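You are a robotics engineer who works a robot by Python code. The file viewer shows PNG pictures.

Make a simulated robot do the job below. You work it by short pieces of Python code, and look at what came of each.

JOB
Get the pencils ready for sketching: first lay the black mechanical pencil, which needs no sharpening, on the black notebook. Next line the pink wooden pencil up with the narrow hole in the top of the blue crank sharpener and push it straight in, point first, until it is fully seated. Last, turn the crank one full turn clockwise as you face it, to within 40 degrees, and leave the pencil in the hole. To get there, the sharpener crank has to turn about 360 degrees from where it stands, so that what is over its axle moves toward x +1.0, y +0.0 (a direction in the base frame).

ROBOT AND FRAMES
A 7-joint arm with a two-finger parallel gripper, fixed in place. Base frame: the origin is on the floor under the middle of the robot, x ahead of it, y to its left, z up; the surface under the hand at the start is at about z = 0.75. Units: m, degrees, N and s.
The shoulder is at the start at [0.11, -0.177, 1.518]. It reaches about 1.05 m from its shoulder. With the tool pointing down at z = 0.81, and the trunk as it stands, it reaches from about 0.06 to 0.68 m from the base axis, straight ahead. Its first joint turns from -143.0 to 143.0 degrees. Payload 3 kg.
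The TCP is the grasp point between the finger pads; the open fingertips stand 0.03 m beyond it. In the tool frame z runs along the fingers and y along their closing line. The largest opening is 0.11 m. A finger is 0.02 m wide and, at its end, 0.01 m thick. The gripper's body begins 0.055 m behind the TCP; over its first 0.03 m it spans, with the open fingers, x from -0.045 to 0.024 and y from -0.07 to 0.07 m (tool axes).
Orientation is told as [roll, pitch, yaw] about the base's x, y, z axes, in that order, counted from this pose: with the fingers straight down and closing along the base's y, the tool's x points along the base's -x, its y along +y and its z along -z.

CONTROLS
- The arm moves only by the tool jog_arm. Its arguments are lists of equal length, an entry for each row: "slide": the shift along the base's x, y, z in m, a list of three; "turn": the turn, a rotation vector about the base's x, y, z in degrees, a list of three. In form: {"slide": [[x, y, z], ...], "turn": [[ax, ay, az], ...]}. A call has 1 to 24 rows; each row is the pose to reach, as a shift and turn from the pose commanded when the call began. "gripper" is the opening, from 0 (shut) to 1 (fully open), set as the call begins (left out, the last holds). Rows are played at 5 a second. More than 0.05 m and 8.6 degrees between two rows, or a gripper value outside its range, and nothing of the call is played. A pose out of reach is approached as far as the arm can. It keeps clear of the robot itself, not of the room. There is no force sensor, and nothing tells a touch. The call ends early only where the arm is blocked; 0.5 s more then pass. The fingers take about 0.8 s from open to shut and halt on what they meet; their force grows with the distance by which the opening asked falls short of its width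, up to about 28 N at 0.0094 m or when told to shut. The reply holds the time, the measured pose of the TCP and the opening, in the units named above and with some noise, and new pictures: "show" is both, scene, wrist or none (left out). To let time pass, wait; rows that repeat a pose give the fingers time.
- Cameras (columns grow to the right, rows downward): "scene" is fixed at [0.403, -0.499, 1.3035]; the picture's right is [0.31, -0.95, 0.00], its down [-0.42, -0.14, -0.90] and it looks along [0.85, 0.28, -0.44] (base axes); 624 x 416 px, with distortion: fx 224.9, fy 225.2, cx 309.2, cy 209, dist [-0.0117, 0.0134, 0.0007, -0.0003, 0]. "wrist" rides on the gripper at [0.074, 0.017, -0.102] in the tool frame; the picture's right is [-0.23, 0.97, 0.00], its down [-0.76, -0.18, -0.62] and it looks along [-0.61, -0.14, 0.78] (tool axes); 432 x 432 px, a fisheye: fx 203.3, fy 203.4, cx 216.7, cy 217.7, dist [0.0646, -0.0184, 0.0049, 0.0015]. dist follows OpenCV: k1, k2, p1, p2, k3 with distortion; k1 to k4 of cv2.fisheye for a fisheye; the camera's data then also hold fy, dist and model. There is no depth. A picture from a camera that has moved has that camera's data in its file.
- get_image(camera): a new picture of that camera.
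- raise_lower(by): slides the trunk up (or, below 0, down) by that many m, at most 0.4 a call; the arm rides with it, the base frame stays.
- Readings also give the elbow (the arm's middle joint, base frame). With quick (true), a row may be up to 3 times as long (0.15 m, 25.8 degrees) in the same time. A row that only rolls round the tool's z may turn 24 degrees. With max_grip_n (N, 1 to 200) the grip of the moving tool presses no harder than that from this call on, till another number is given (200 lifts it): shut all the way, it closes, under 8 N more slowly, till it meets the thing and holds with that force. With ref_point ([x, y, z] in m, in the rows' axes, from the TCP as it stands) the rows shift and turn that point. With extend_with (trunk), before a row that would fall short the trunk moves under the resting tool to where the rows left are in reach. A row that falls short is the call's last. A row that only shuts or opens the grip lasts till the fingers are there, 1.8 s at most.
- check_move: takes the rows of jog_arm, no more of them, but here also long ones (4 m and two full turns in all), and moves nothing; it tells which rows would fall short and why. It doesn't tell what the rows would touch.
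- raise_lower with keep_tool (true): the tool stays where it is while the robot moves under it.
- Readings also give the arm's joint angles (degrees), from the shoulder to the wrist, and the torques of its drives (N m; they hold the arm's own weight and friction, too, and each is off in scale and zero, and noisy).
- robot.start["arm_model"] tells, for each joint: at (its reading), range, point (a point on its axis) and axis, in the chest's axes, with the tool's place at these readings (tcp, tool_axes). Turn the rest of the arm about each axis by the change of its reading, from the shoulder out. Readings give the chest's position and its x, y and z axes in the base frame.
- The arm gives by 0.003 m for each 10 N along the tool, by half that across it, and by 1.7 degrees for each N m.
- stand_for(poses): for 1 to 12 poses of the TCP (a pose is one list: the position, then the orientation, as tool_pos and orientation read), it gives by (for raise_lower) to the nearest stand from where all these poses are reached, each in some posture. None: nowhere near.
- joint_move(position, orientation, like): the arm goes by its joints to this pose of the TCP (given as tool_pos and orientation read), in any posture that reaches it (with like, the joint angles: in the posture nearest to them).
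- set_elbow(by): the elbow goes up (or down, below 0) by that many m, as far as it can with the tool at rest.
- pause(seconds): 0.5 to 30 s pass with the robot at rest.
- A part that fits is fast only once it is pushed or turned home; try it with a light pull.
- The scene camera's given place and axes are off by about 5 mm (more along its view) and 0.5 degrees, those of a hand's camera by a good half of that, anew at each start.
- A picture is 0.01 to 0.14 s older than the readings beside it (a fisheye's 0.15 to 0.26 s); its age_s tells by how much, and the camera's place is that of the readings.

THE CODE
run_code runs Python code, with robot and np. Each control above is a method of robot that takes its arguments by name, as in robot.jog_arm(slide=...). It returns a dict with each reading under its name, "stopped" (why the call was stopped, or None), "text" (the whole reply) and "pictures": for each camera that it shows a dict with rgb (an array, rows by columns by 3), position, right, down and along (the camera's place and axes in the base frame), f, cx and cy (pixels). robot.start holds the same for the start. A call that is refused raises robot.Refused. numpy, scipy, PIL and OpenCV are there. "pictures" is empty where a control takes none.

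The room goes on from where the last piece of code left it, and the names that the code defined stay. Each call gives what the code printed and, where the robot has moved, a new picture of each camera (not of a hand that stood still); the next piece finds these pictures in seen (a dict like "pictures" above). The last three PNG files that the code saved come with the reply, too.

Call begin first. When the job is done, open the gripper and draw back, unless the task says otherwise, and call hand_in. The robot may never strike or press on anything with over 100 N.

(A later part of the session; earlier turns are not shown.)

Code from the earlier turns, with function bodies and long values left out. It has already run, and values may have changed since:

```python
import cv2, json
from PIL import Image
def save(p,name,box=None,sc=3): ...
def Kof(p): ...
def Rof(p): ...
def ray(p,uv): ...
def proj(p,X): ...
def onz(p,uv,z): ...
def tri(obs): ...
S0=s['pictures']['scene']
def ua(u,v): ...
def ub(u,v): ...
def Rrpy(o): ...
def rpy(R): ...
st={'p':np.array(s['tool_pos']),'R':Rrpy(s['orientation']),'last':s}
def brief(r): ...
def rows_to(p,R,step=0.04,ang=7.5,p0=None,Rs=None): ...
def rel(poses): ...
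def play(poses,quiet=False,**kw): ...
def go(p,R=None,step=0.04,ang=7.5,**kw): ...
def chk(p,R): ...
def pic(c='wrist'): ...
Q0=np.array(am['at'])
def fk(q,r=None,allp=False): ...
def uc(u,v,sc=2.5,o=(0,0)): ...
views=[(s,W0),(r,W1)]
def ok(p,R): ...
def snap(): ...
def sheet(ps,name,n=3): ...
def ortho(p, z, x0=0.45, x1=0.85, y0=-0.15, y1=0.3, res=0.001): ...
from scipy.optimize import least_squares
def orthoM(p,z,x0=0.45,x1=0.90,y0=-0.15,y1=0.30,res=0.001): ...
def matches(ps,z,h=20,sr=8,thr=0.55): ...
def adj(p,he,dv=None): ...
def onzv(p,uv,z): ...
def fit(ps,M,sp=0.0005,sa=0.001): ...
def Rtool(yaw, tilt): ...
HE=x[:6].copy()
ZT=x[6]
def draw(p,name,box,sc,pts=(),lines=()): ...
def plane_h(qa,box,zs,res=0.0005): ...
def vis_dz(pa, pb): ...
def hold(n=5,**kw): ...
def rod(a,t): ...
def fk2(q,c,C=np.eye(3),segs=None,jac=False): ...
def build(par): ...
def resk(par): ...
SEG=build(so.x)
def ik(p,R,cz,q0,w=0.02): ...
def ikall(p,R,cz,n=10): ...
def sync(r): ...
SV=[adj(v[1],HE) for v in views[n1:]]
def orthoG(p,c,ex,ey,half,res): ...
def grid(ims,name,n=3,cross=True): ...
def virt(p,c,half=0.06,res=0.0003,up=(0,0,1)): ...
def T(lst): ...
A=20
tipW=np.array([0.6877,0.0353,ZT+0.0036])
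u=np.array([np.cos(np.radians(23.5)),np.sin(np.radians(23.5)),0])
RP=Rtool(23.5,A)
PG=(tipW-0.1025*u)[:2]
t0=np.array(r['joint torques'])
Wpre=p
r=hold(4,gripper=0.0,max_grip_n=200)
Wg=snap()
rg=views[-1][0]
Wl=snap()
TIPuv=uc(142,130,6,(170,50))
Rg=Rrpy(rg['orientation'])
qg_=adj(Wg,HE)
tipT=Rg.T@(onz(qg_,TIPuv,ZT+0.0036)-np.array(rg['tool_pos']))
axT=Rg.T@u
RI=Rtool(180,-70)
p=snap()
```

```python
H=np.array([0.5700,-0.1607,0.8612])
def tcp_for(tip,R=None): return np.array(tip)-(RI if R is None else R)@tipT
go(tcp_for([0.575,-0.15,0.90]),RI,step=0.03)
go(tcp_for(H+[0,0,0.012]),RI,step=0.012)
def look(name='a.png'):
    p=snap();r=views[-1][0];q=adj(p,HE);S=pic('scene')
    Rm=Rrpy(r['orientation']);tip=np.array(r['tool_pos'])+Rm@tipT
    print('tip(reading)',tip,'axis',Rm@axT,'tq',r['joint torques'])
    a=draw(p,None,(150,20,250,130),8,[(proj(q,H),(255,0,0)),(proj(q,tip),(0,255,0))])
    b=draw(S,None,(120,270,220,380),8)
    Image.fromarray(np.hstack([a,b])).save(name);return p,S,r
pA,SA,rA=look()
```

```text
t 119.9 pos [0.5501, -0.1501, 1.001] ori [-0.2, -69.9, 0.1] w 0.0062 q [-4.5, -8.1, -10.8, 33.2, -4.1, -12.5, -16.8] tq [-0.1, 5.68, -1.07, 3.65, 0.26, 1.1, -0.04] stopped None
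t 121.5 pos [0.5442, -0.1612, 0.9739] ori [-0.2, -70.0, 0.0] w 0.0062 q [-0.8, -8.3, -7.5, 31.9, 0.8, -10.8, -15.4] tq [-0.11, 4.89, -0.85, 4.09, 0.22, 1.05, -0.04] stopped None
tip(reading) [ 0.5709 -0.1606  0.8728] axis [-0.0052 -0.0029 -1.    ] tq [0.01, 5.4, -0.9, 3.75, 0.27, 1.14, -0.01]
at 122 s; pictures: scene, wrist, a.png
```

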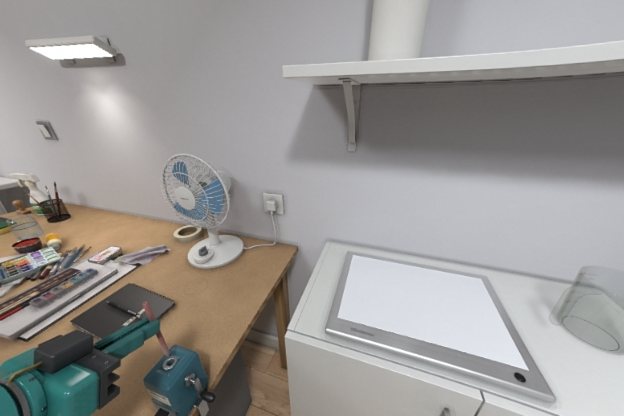

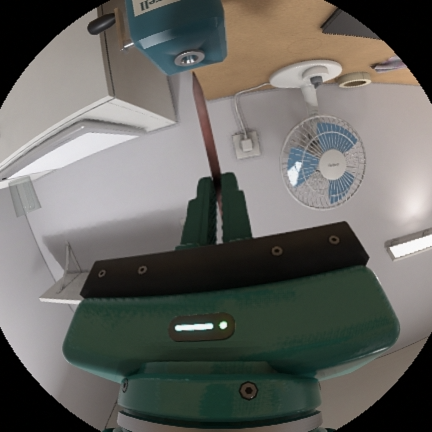

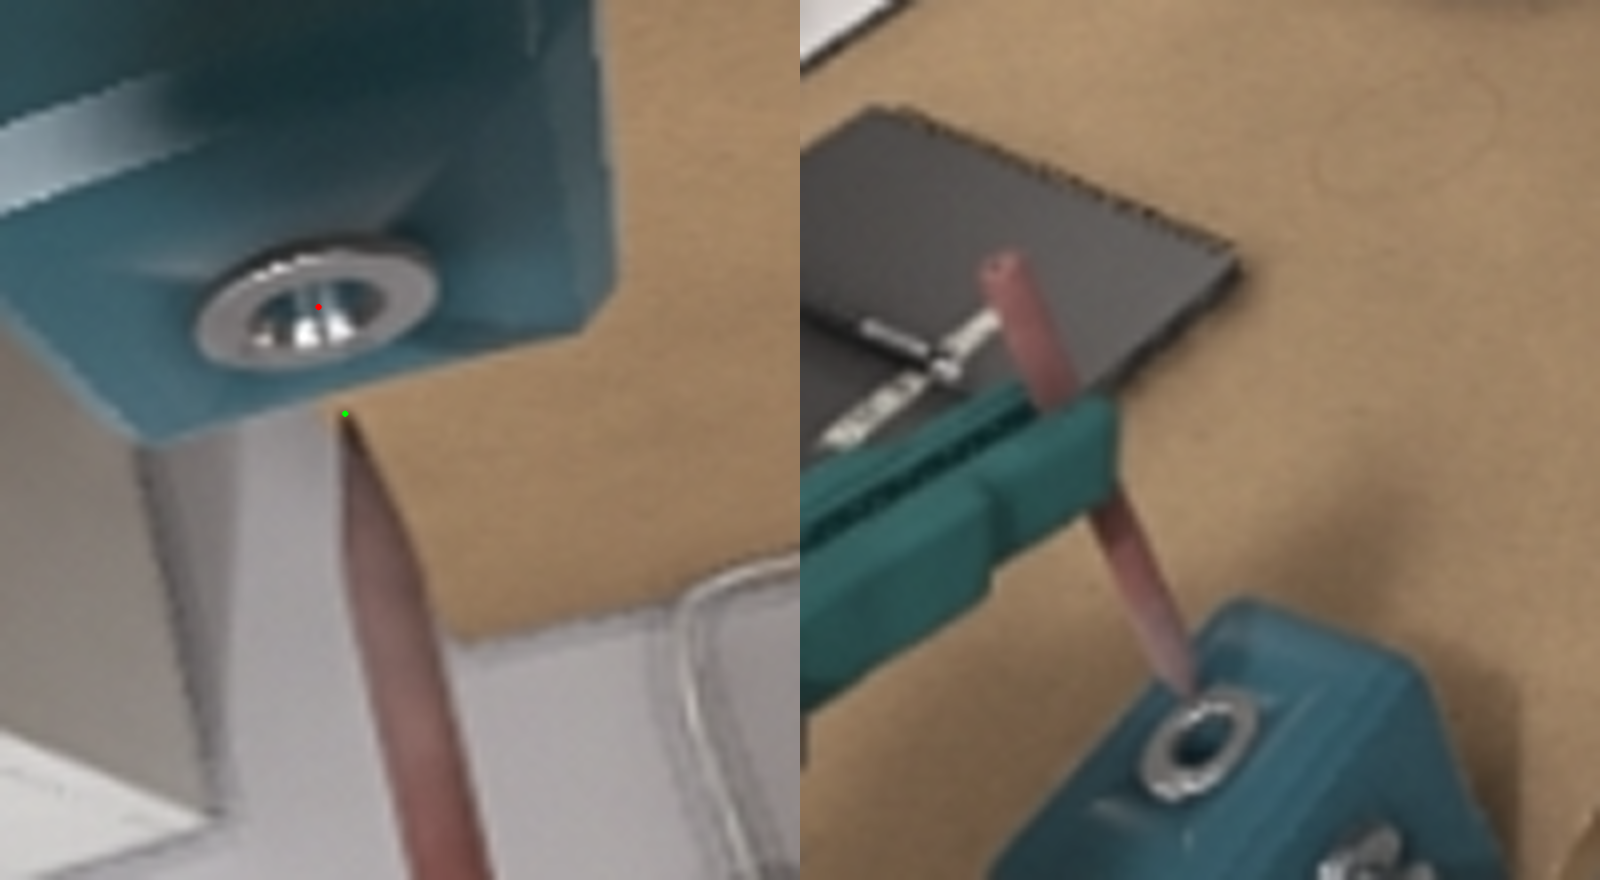

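```python
def avgpic(c,n=6):
    L=[pic(c) for i in range(n)];p=dict(L[-1]);p['rgb']=np.mean([l['rgb'] for l in L],0).round().astype(np.uint8);return p
SA=avgpic('scene')
# scene camera correction: small rotation + shift so that known points fit
def fitS(obs):
    def f(x): 
        q=adj(S0,x);return np.r_[np.concatenate([(proj(q,X)-uv)/0.4 for X,uv in obs]),x[:2]/0.005,x[2]/0.012,x[3:]/0.009]
    so=least_squares(f,np.zeros(6),x_scale=0.001);print(so.x,so.fun);return so.x
obs=[(H,uc(398,742,8,(120,270))),((0.5593,-0.0205,0.7546),ua(516,708)),((0.5408,0.0804,0.7555),ua(343,687)),((0.5498,0.2255,0.7555),ua(195,597))]
SE=fitS(obs);Sq=adj(SA,SE)
Rm=Rrpy(rA['orientation']);tip=np.array(rA['tool_pos'])+Rm@tipT;ax=Rm@axT
im=orthoG(Sq,H+[0,0,0.075],(1,0,0),(0,0,-1),0.095,0.0002)
im2=orthoG(adj(pA,HE),H+[0,0,0.075],(0,-1,0),(0,0,-1),0.095,0.0002)
for i in (im,im2): cv2.line(i,(475,0),(475,950),(255,255,0),1)
Image.fromarray(np.hstack([im[:,275:675],im2[:,275:675]])).save('a.png')
```

```text
[-0.0061 -0.0024  0.0093  0.003  -0.0002  0.0063] [-0.1859 -0.2506 -0.9487  0.4201  1.1418 -0.2856 -0.2086  0.0896 -1.2272 -0.4839  0.773   0.335  -0.0222  0.6995]
at 122 s; pictures: a.png
```

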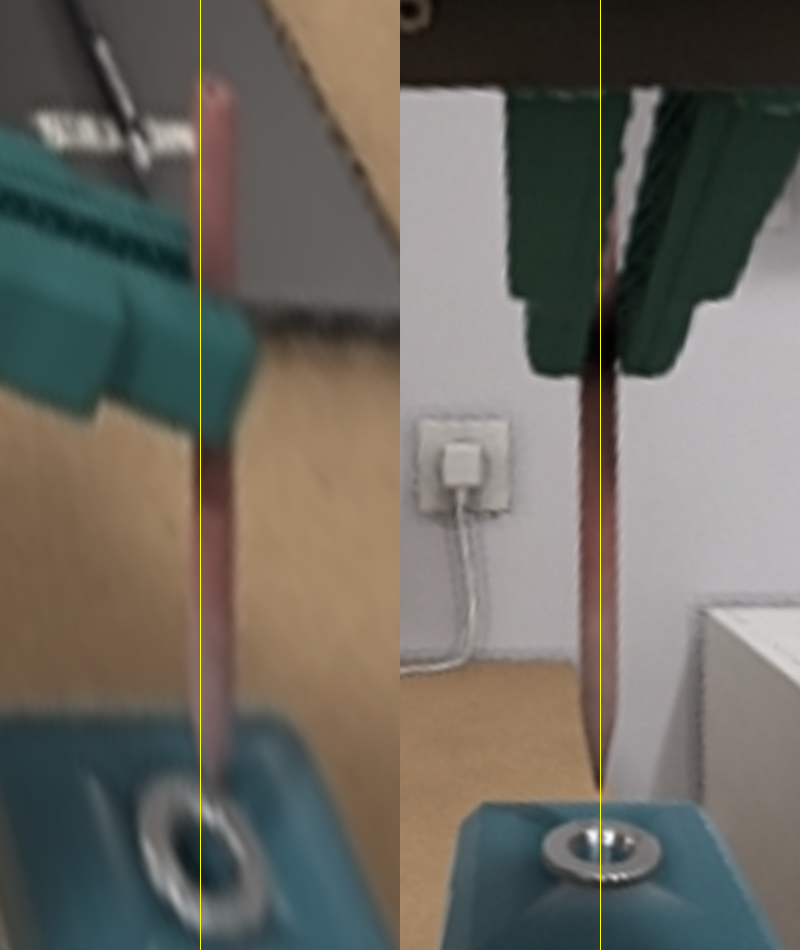

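```python
OFF=np.array([-0.002,-0.0004,0])
def look2(name='a.png',zc=0.06):
    p=snap();r=views[-1][0];q=adj(p,HE);Sq=adj(avgpic('scene',4),SE)
    Rm=Rrpy(r['orientation']);tip=np.array(r['tool_pos'])+Rm@tipT
    print('tip(reading)',tip,'axis',Rm@axT,'tq',r['joint torques'],'w',r['grip_width'])
    im=orthoG(Sq,H+[0,0,zc],(1,0,0),(0,0,-1),0.095,0.0002)
    im2=orthoG(q,H+[0,0,zc],(0,-1,0),(0,0,-1),0.095,0.0002)
    for i in (im,im2):
        for v in range(0,950,50): cv2.line(i,(475,v),(475,v+10),(255,255,0),1)
    Image.fromarray(np.hstack([im[:,275:675],im2[:,275:675],draw(p,None,(160,35,255,130),10)[:, 150:750]])).save(name);return p,Sq,r
go(tcp_for(H+OFF+[0,0,0.006]),RI,step=0.004)
go(tcp_for(H+OFF+[0,0,-0.004]),RI,step=0.003)
o=look2()
```

```text
t 122.7 pos [0.5413, -0.1604, 0.968] ori [-0.2, -70.0, 0.0] w 0.0062 q [-0.6, -8.4, -7.2, 31.6, 1.2, -10.3, -15.3] tq [-0.02, 6.18, -1.08, 4.31, 0.17, 1.24, -0.05] stopped None
t 123.8 pos [0.5419, -0.162, 0.9579] ori [-0.2, -69.9, 0.0] w 0.0062 q [-0.1, -8.3, -6.8, 31.0, 1.8, -9.7, -15.0] tq [0.14, 5.39, -1.13, 4.0, 0.27, 1.22, 0.05] stopped None
tip(reading) [ 0.5685 -0.1621  0.8574] axis [-0.0052 -0.0029 -1.    ] tq [-0.04, 5.08, -0.92, 3.68, 0.24, 1.1, 0.02] w 0.0062
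at 124 s; pictures: scene, wrist, a.png
```

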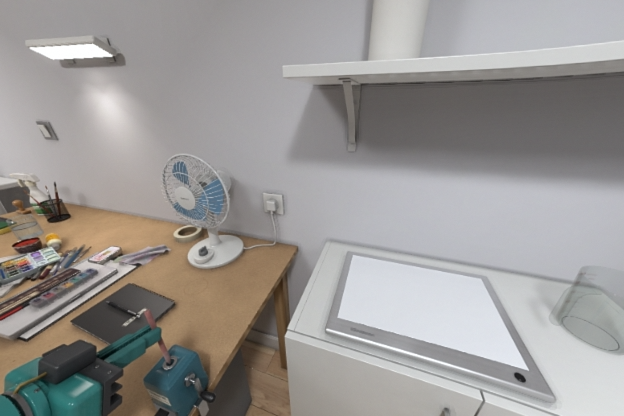

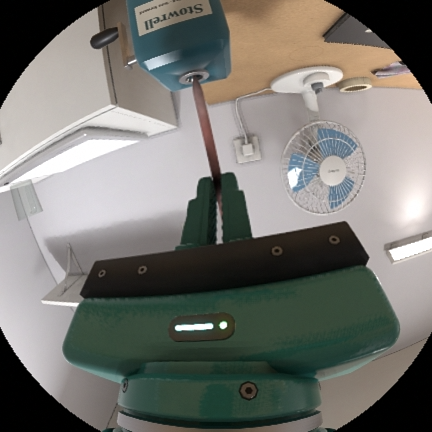

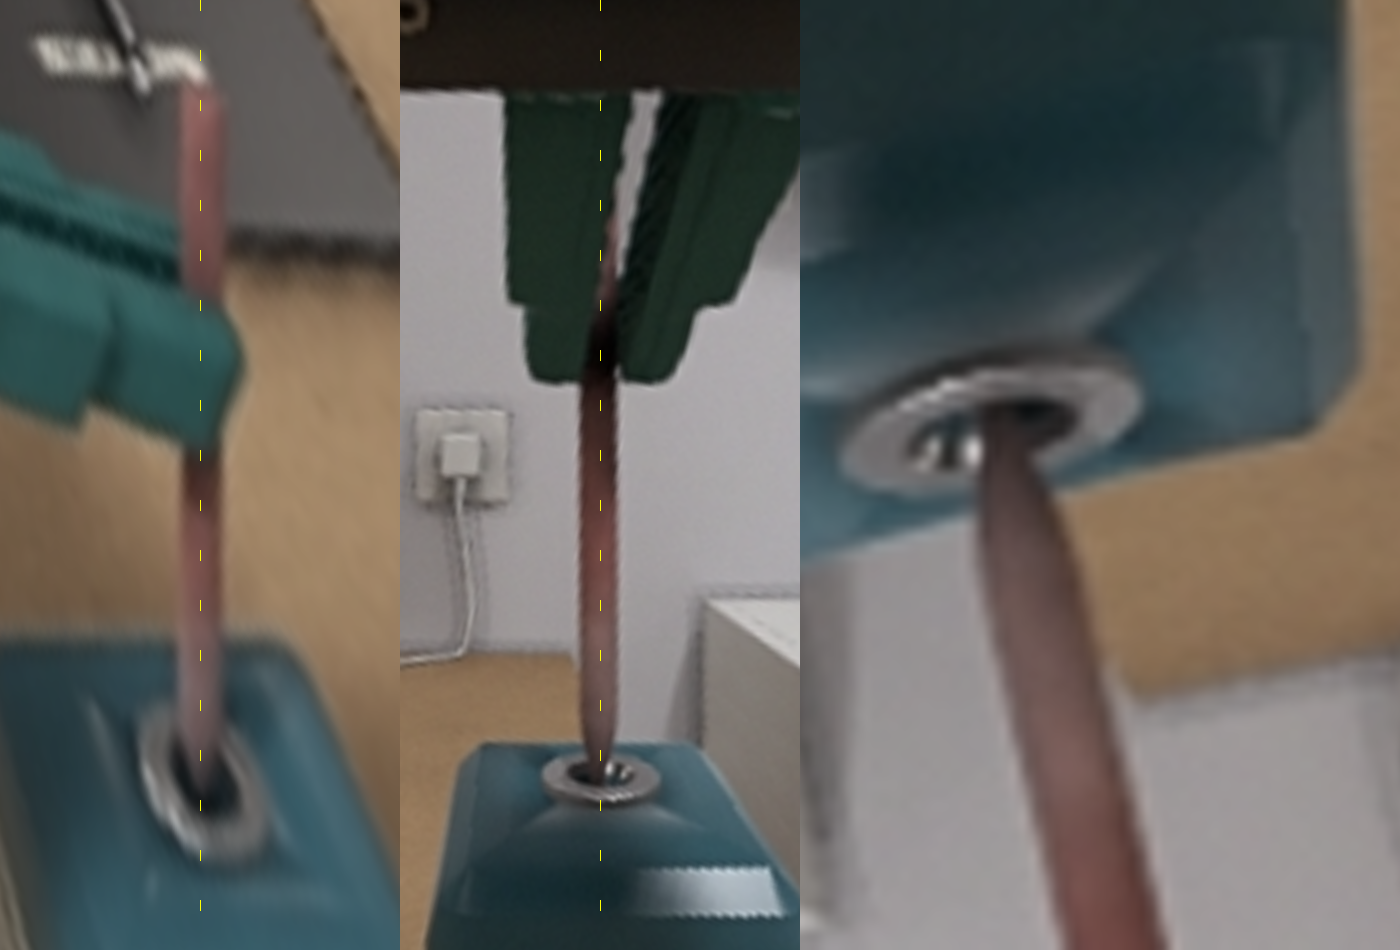

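```python
SIG=np.array([0.3,0.4,0.3,0.3,0.06,0.08,0.05])
def force(r,t0,at=None):
    P,Rt,pts,J=fk2(r['joint angles'],np.array(r['chest position']),jac=True)
    Jv=J[:3].copy()
    if at is not None:
        d=Rt@at
        for i in range(7): Jv[:,i]+=np.cross(J[3:,i],d)
    dt=np.array(r['joint torques'])-t0
    return -np.linalg.lstsq(Jv.T/SIG[:,None],dt/SIG,rcond=None)[0]
def tq_avg(n=4):
    return np.mean([robot.pause(seconds=0.5)['joint torques'] for i in range(n)],0)
t0=tq_avg();print(t0)
OFF=np.array([-0.002,-0.0008,0])
gT=np.array([-0.005,0,0.027])
for d in np.arange(0.007,0.0401,0.003):
    r=go(tcp_for(H+OFF+[0,0,-d]),RI,quiet=True);r=robot.pause(seconds=0.5)
    F=force(r,t0,gT);print(round(d,4),r['tool_pos'],r['orientation'],np.round(F,1),r['joint torques'])
    if np.linalg.norm(F)>5: break
o=look2(zc=0.04)
```

```text
[ 0.28    5.2525 -0.8025  3.84    0.245   1.1025  0.025 ]
0.007 [0.5402, -0.1619, 0.9559] [-0.2, -69.9, 0.0] [-0.1  0.2  0. ] [0.53, 5.36, -0.77, 4.15, 0.23, 1.11, 0.03]
0.01 [0.5412, -0.1637, 0.9515] [-0.2, -69.9, 0.0] [ 0.1 -0.2 -0.1] [-0.15, 5.19, -0.84, 3.77, 0.22, 1.1, 0.01]
0.013 [0.5421, -0.1625, 0.9489] [-0.2, -69.9, 0.0] [-1.  -0.1  0.3] [0.0, 6.26, -0.89, 4.04, 0.21, 1.04, 0.04]
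0.016 [0.5417, -0.1613, 0.947] [-0.2, -69.9, 0.0] [-0.1  0.1 -0. ] [0.19, 5.41, -0.92, 4.03, 0.2, 1.15, 0.04]
0.019 [0.5408, -0.1613, 0.9441] [-0.2, -70.0, 0.0] [-0.4  0.2  0.2] [0.19, 5.5, -0.58, 3.93, 0.19, 1.0, 0.0]
0.022 [0.5405, -0.1614, 0.9397] [-0.2, -69.9, 0.0] [0.  0.1 0. ] [0.09, 5.25, -0.84, 3.91, 0.19, 1.12, 0.01]
0.025 [0.542, -0.1616, 0.9376] [-0.2, -69.9, 0.0] [-0. -0. -0.] [0.01, 5.33, -0.89, 3.96, 0.2, 1.13, 0.04]
0.028 [0.5416, -0.1615, 0.935] [-0.2, -69.9, 0.0] [-1.1  0.1  0.3] [0.17, 6.38, -0.65, 3.87, 0.21, 1.15, 0.01]
0.031 [0.5424, -0.1607, 0.9318] [-0.2, -69.9, 0.0] [-0.1  0.3  0. ] [0.36, 5.28, -0.96, 3.92, 0.18, 1.16, -0.01]
0.034 [0.5413, -0.1613, 0.9286] [-0.2, -69.9, 0.0] [-0.4 -0.1  0.1] [0.13, 5.72, -0.99, 3.9, 0.22, 1.13, 0.01]
0.037 [0.5422, -0.1618, 0.9255] [-0.2, -69.9, 0.0] [-0.3  0.2  0.2] [0.03, 5.52, -0.82, 3.87, 0.15, 1.08, -0.02]
0.04 [0.5419, -0.1622, 0.9236] [0.0, -70.3, -0.1] [ 0.4 -0.1  2.4] [0.14, 1.28, -0.55, 0.19, 0.09, -1.25, 0.03]
tip(reading) [ 0.5693 -0.1615  0.8227] axis [ 0.0018 -0.0017 -1.    ] tq [0.42, 1.09, -0.5, 0.13, 0.1, -1.37, -0.02] w 0.0062
at 139 s; pictures: scene, wrist, a.png
```

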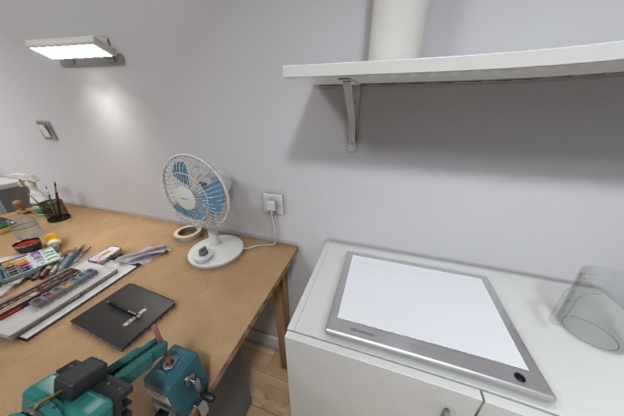

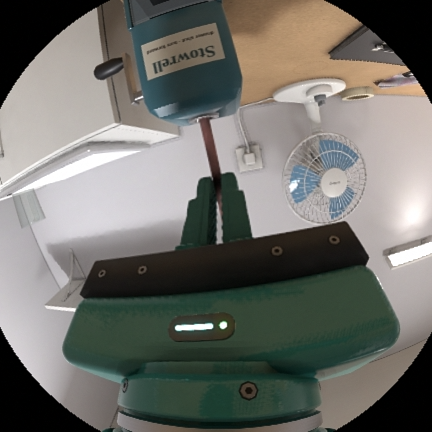

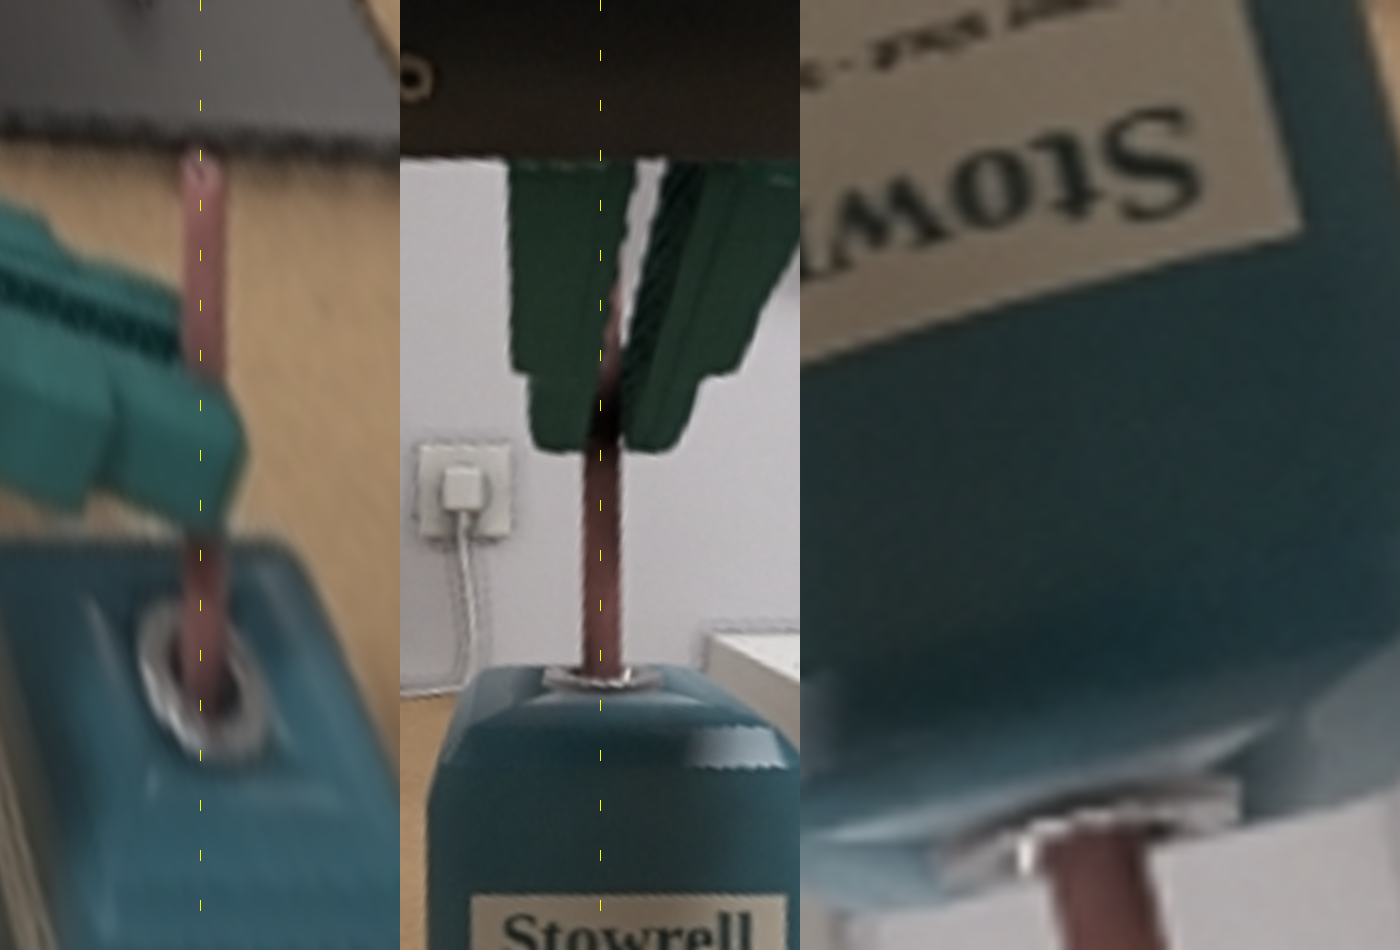

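```python
Wc=o[0];Sc=o[1]
def tipnow(r): return np.array(r['tool_pos'])+Rrpy(r['orientation'])@tipT
for d in np.arange(0.041,0.0501,0.001):
    r=go(tcp_for(H+OFF+[0,0,-d]),RI,quiet=True);r=robot.pause(seconds=0.5)
    F=force(r,t0,gT);print(round(d,4),tipnow(r),r['orientation'],np.round(F,1),r['joint torques'])
    if np.linalg.norm(F)>8: break
o=look2(zc=0.04)
```

```text
0.041 [ 0.5685 -0.1619  0.8245] [0.0, -70.4, -0.3] [0.3 0.1 4.5] [0.53, -1.49, -0.73, -2.37, -0.04, -3.09, -0.05]
0.042 [ 0.5687 -0.162   0.8244] [0.1, -70.4, -0.4] [ 0.5 -0.2  5.7] [0.42, -3.48, 0.1, -4.59, -0.01, -4.25, -0.05]
0.043 [ 0.5691 -0.1623  0.8244] [0.1, -70.6, -0.4] [ 0.3 -0.6  7.1] [0.4, -5.24, -0.4, -6.6, -0.07, -5.58, -0.05]
0.044 [ 0.5696 -0.162   0.8244] [-0.2, -70.9, -0.2] [ 1.3 -1.2  8.5] [0.53, -8.95, -0.26, -9.11, -0.03, -7.39, -0.01]
tip(reading) [ 0.5696 -0.1619  0.8244] axis [ 0.0122 -0.0029 -0.9999] tq [0.48, -8.42, -0.32, -8.88, -0.03, -7.2, -0.01] w 0.0062
at 143 s; pictures: scene, wrist, a.png
```

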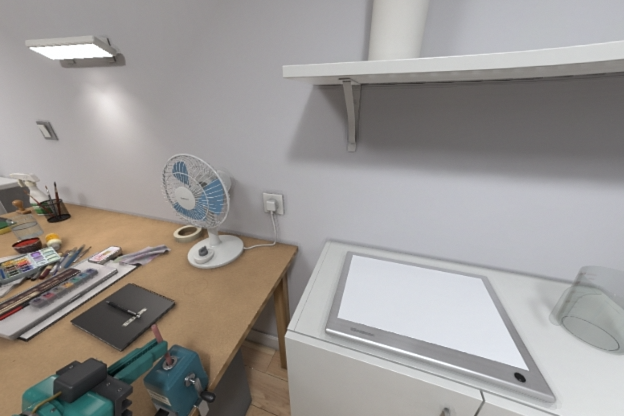

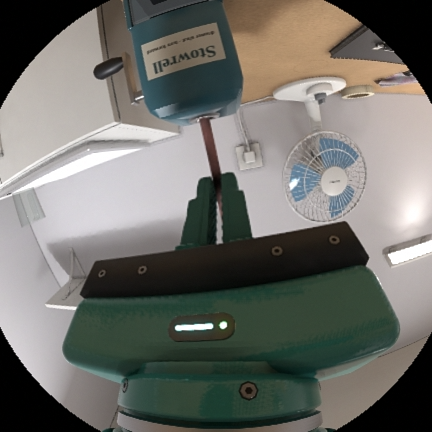

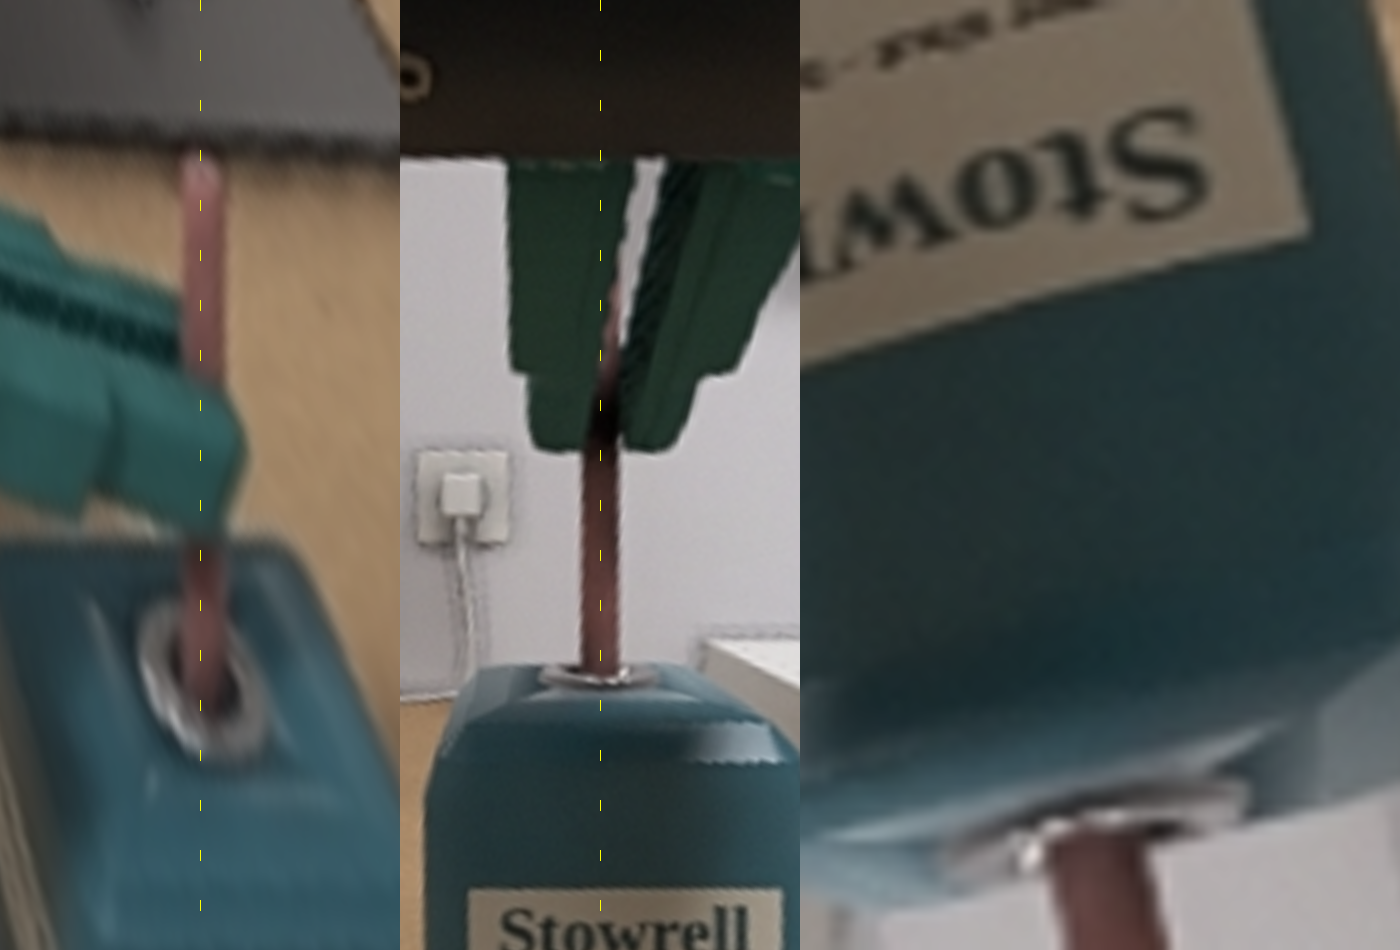

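```python
rP=o[2]
r=go(tcp_for(H+OFF+[0,0,-0.0385]),RI,step=0.003)
def Jseg(r,at,mode):
    P,Rt,pts=fk2(r['joint angles'],np.array(r['chest position']))
    P=P+Rt@at;R=np.eye(3);cols=[[] for i in range(7)]
    for (i,p_,a),pw in zip(SEG,pts):
        cols[i].append(np.cross(R@a,P-pw));R=R@rod(a,np.radians(r['joint angles'][i]-Q0[i]))
    return np.array([{'mean':np.mean(c,0),'last':c[-1],'first':c[0],'sum':np.sum(c,0)}[mode] for c in cols])
dt=np.array(rP['joint torques'])-t0
for m in ('sum','mean','last','first'):
    J=Jseg(rP,gT,m);F=-np.linalg.lstsq(J/SIG[:,None],dt/SIG,rcond=None)[0];print(m,F,dt+J@F)
def force(r,t0,at=gT,mode='last'):
    J=Jseg(r,at,mode);return -np.linalg.lstsq(J/SIG[:,None],(np.array(r['joint torques'])-t0)/SIG,rcond=None)[0]
r=robot.pause(seconds=0.5);print(force(r,t0),tipnow(r))
```

```text
t 143.9 pos [0.5406, -0.1622, 0.9255] ori [-0.2, -70.2, 0.0] w 0.0062 q [0.9, -8.0, -5.1, 28.8, 3.7, -7.1, -13.9] tq [-0.49, 1.38, -0.42, 0.75, 0.15, -0.69, 0.01] stopped None
sum [ 1.0918 -1.1719  8.4172] [ 0.7602 -0.1133  0.3563  5.8877 -0.1877 -1.0681 -0.0294]
mean [-0.8747 -2.009  29.4035] [ 1.1349 -0.145   0.1192  2.622   0.1828 -0.3789 -0.0257]
last [-7.7164 -3.2757 37.9083] [ 1.6321  1.5818  0.1239  4.1952  0.2026 -0.8517 -0.0193]
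first [ 3.998  -1.2294 23.4173] [ 0.8372 -0.6164  0.0796  1.3947  0.1591 -0.1516 -0.0296]
[ 2.3481 -1.0397  7.9699] [ 0.5677 -0.1614  0.8245]
at 144 s; pictures: scene, wrist
```

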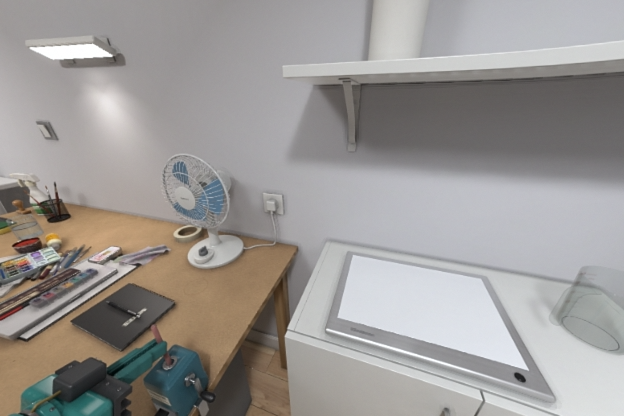

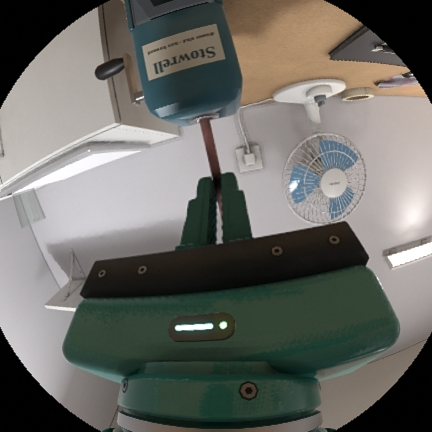

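```python
def force(r,t0,at=gT,mode='first'):
    J=Jseg(r,at,mode);return -np.linalg.lstsq(J/SIG[:,None],(np.array(r['joint torques'])-t0)/SIG,rcond=None)[0]
for d in (0.0375,0.0365,0.0355,0.0345,0.0335):
    r=go(tcp_for(H+OFF+[0,0,-d]),RI,quiet=True);r=robot.pause(seconds=0.5)
    F=force(r,t0);print(round(d,4),tipnow(r),r['orientation'],np.round(F,1),r['joint torques'])
    if F[2]<-2.0: break
```

```text
0.0375 [ 0.5677 -0.1613  0.8249] [-0.2, -70.1, 0.1] [1.  0.2 0. ] [0.32, 4.62, -0.93, 3.84, 0.21, 1.0, 0.04]
0.0365 [ 0.5673 -0.1623  0.8232] [-0.3, -69.8, 0.0] [-1.1  0.5  0.3] [0.21, 5.66, -0.82, 4.1, 0.14, 1.12, 0.03]
0.0355 [ 0.5676 -0.1608  0.8262] [-0.3, -69.8, 0.0] [-0.5  0.2  0.1] [0.09, 5.5, -0.62, 3.85, 0.19, 1.13, 0.05]
0.0345 [ 0.5676 -0.1608  0.8266] [-0.3, -69.8, 0.0] [-0.2  0.1  0. ] [0.06, 5.37, -0.91, 3.93, 0.18, 1.12, 0.03]
0.0335 [ 0.568  -0.1615  0.827 ] [-0.3, -69.8, 0.0] [ 0.1  0.3 -0.2] [0.0, 5.41, -0.33, 3.84, 0.16, 1.21, 0.04]
at 149 s; pictures: scene, wrist
```

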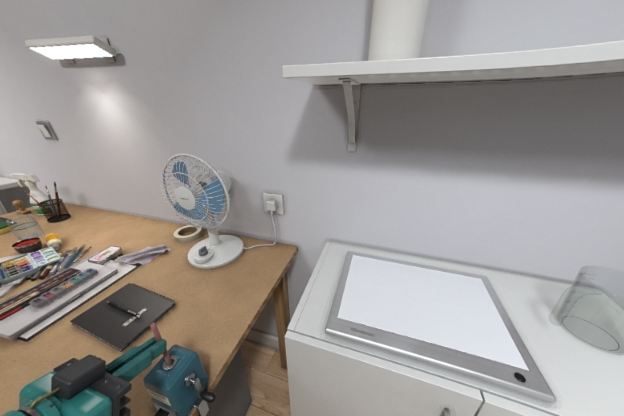

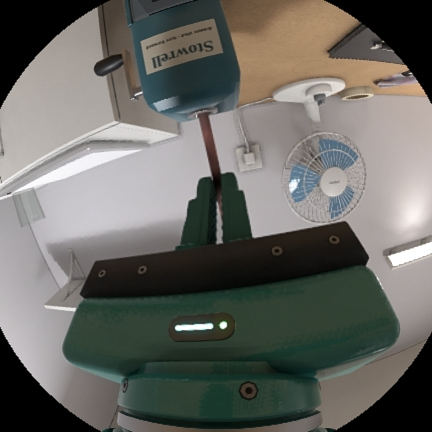

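```python
im=orthoG(SV[8],H,(0,-1,0),(-1,0,0),0.009,0.00003).astype(float)
Image.fromarray(np.clip(255*(im/90)**0.6,0,255).astype(np.uint8)).save('a.png');print(SV[8]['position'])
for ax_ in (0,1):
  for sg in (1,-1):
    for e in (0.0005,0.001,0.0015,0.002,0.0025):
        dv=np.zeros(3);dv[ax_]=sg*e
        r=go(tcp_for(H+OFF+dv+[0,0,-0.035]),RI,quiet=True);r=robot.pause(seconds=0.5)
        F=force(r,t0,tipT+[-0.035*.94,0,-0.035*.34]);print(dv,tipnow(r),r['orientation'],np.round(F,1),r['joint torques'])
        if abs(F[ax_])>2.0: break
    go(tcp_for(H+OFF+[0,0,-0.035]),RI,quiet=True)
```

```text
[ 0.5666 -0.1587  1.007 ]
[0.0005 0.     0.    ] [ 0.5676 -0.1606  0.827 ] [-0.3, -69.8, 0.0] [-0.6  0.2  0.1] [0.18, 5.53, -0.92, 4.13, 0.18, 1.15, 0.01]
[0.001 0.    0.   ] [ 0.5697 -0.1603  0.8272] [-0.3, -69.8, 0.0] [-1.   0.2  0.6] [0.12, 5.58, -0.79, 3.88, 0.18, 1.05, 0.02]
[0.0015 0.     0.    ] [ 0.5696 -0.1604  0.8259] [-0.4, -69.8, 0.1] [-2.3  0.1  1.1] [0.14, 6.16, -0.9, 3.87, 0.21, 1.09, 0.0]
[-0.0005  0.      0.    ] [ 0.5675 -0.1613  0.8264] [-0.3, -69.8, 0.0] [-0.9  0.2  0.5] [0.24, 5.57, -0.83, 3.95, 0.19, 1.09, 0.03]
[-0.001  0.     0.   ] [ 0.5689 -0.1614  0.8265] [-0.3, -70.2, 0.0] [2.2 0.2 0.2] [0.03, 3.89, -0.74, 3.07, 0.15, 0.74, 0.0]
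[0.     0.0005 0.    ] [ 0.5687 -0.1601  0.8261] [-0.2, -70.0, 0.0] [-0.1  0.   0. ] [0.0, 5.38, -1.09, 3.85, 0.2, 1.13, 0.03]
[0.    0.001 0.   ] [ 0.5687 -0.1601  0.8261] [-0.2, -70.0, 0.0] [-0.3  0.3  0.1] [0.5, 5.41, -0.99, 3.84, 0.2, 1.15, 0.02]
[0.     0.0015 0.    ] [ 0.5684 -0.1596  0.8252] [-0.1, -69.9, 0.0] [-0.7  0.2  0.2] [-0.03, 5.63, -0.72, 3.88, 0.15, 1.16, 0.04]
[0.    0.002 0.   ] [ 0.5687 -0.1612  0.8255] [-0.5, -70.1, 0.3] [-0.  -0.8  1.4] [-0.17, 4.63, -1.32, 3.14, 0.29, 0.58, 0.1]
[0.     0.0025 0.    ] [ 0.5688 -0.1612  0.8255] [-0.5, -70.1, 0.3] [ 0.8 -0.8  0.4] [-0.19, 4.55, -1.1, 3.53, 0.32, 0.75, 0.09]
[ 0.     -0.0005  0.    ] [ 0.568  -0.1614  0.8269] [-0.2, -69.9, 0.0] [-0.5  0.2  0.3] [-0.02, 5.49, -0.76, 3.75, 0.18, 1.12, 0.02]
[ 0.    -0.001  0.   ] [ 0.5684 -0.1628  0.8258] [-0.1, -69.9, -0.1] [ 0.   0.8 -0.1] [0.39, 5.32, -0.43, 3.89, 0.11, 1.2, -0.04]
[ 0.     -0.0015  0.    ] [ 0.5684 -0.1628  0.8257] [0.0, -69.9, -0.1] [-1.6  1.1 -0.2] [0.43, 6.37, -0.61, 4.17, 0.04, 1.52, -0.03]
[ 0.    -0.002  0.   ] [ 0.5684 -0.1628  0.8257] [0.0, -69.9, -0.1] [ 0.8  1.1 -0.4] [0.53, 4.96, -0.65, 4.08, 0.05, 1.21, -0.07]
[ 0.     -0.0025  0.    ] [ 0.5685 -0.163   0.8265] [0.4, -69.9, -0.5] [-0.1  2.2 -0.8] [0.78, 5.75, -0.15, 4.63, -0.13, 1.58, -0.12]
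at 165 s; pictures: scene, wrist, a.png
```

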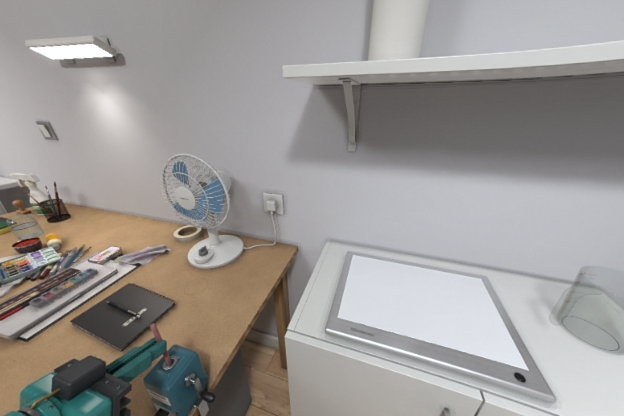

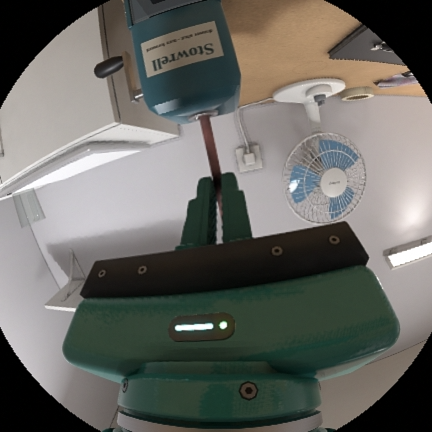

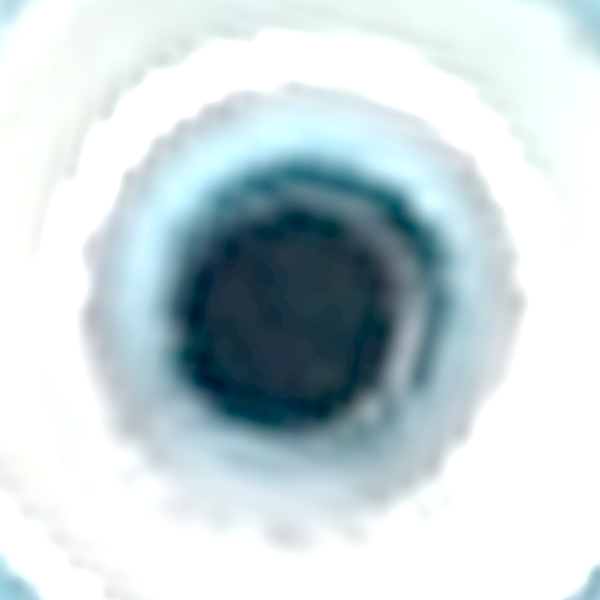

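```python
for dv in ([0.0007,0,0],[0,0.0008,0],[-0.0005,0,0],[0,-0.0006,0],[0.0002,0.0002,0]):
    go(tcp_for(H+OFF+dv+[0,0,-0.0345]),RI,quiet=True)
    go(tcp_for(H+OFF+dv+[0,0,-0.040]),RI,step=0.002,quiet=True);r=robot.pause(seconds=0.5)
    print(dv,tipnow(r),r['orientation'],np.round(force(r,t0),1))
o=look2(zc=0.04)
```

```text
[0.0007, 0, 0] [ 0.5701 -0.1621  0.8229] [0.1, -70.1, -0.2] [-1.6  0.6  7.1]
[0, 0.0008, 0] [ 0.569 -0.159  0.824] [-0.1, -70.3, -0.1] [2.5 0.3 7.3]
[-0.0005, 0, 0] [ 0.5674 -0.1616  0.8233] [-0.2, -70.2, -0.2] [ 2.6 -0.5 11.3]
[0, -0.0006, 0] [ 0.5695 -0.1623  0.8217] [-0.1, -70.2, -0.1] [ 1.9 -0.3  6.8]
[0.0002, 0.0002, 0] [ 0.5678 -0.1605  0.8232] [0.0, -70.3, -0.2] [ 2.5 -0.   7.8]
tip(reading) [ 0.5678 -0.1605  0.8232] axis [ 0.0018 -0.0017 -1.    ] tq [0.26, 0.64, -0.77, -0.24, -0.02, -1.58, -0.03] w 0.0062
at 175 s; pictures: scene, wrist, a.png
```

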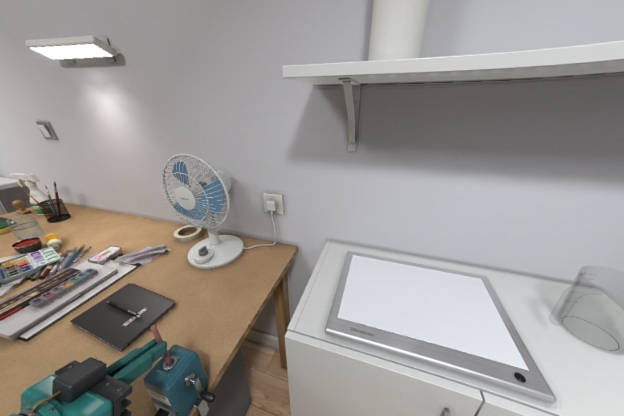

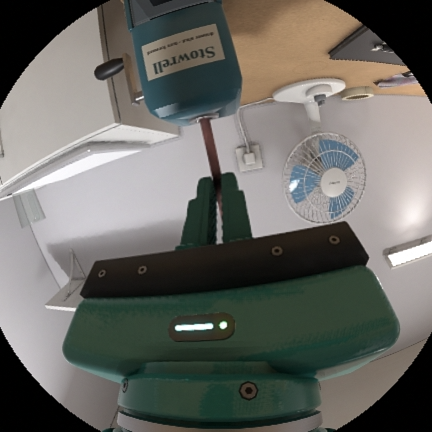

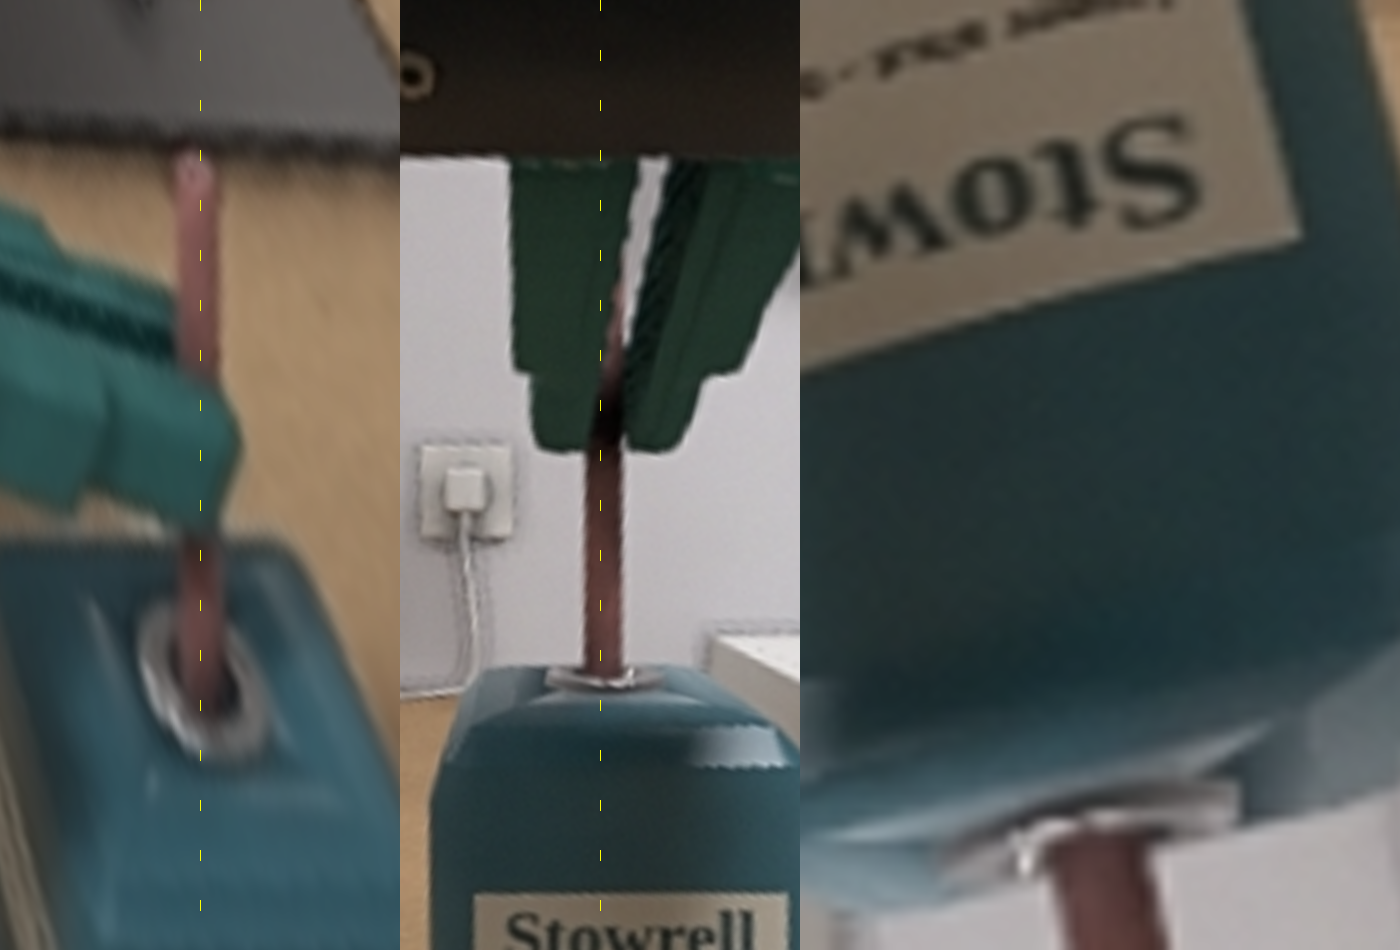

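```python
go(tcp_for(H+OFF+[0.0004,0.0002,-0.0385]),RI)
hold(4,gripper=0.12);hold(5,gripper=0.45)
pb=st['p']+[-0.025,0,0.012]
if ok(pb,RI): go(pb,RI,step=0.012)
o=look2(zc=0.04)
print(ok(pb+[0,-0.08,0.02],RI))
```

```text
t 175.5 pos [0.5404, -0.1611, 0.9242] ori [0.0, -70.2, -0.2] w 0.0062 q [0.8, -7.9, -5.0, 28.8, 3.6, -7.1, -13.6] tq [0.54, 2.43, -0.75, 1.08, 0.0, 0.03, -0.09] stopped None
t 176.9 pos [0.5406, -0.1611, 0.9237] ori [0.1, -70.1, -0.3] w 0.0132 q [0.8, -7.9, -5.0, 28.7, 3.6, -7.1, -13.6] tq [0.2, 5.18, -0.95, 3.65, 0.17, 1.08, 0.05] stopped None
t 178.5 pos [0.5407, -0.1611, 0.9242] ori [0.2, -70.1, -0.5] w 0.0492 q [0.8, -7.9, -5.0, 28.8, 3.7, -7.2, -13.6] tq [0.22, 5.31, -0.96, 3.41, 0.18, 1.08, 0.06] stopped None
t 179.6 pos [0.5175, -0.1623, 0.936] ori [0.2, -70.0, -0.4] w 0.0492 q [-0.2, -9.5, -5.5, 30.4, 3.3, -7.7, -13.8] tq [0.02, 5.18, -0.24, 3.9, 0.21, 1.11, 0.03] stopped None
tip(reading) [ 0.5447 -0.1617  0.835 ] axis [-0.0017 -0.0005 -1.    ] tq [0.36, 4.17, -0.82, 3.86, 0.21, 1.03, 0.03] w 0.0492
True
at 180 s; pictures: scene, wrist, a.png
```

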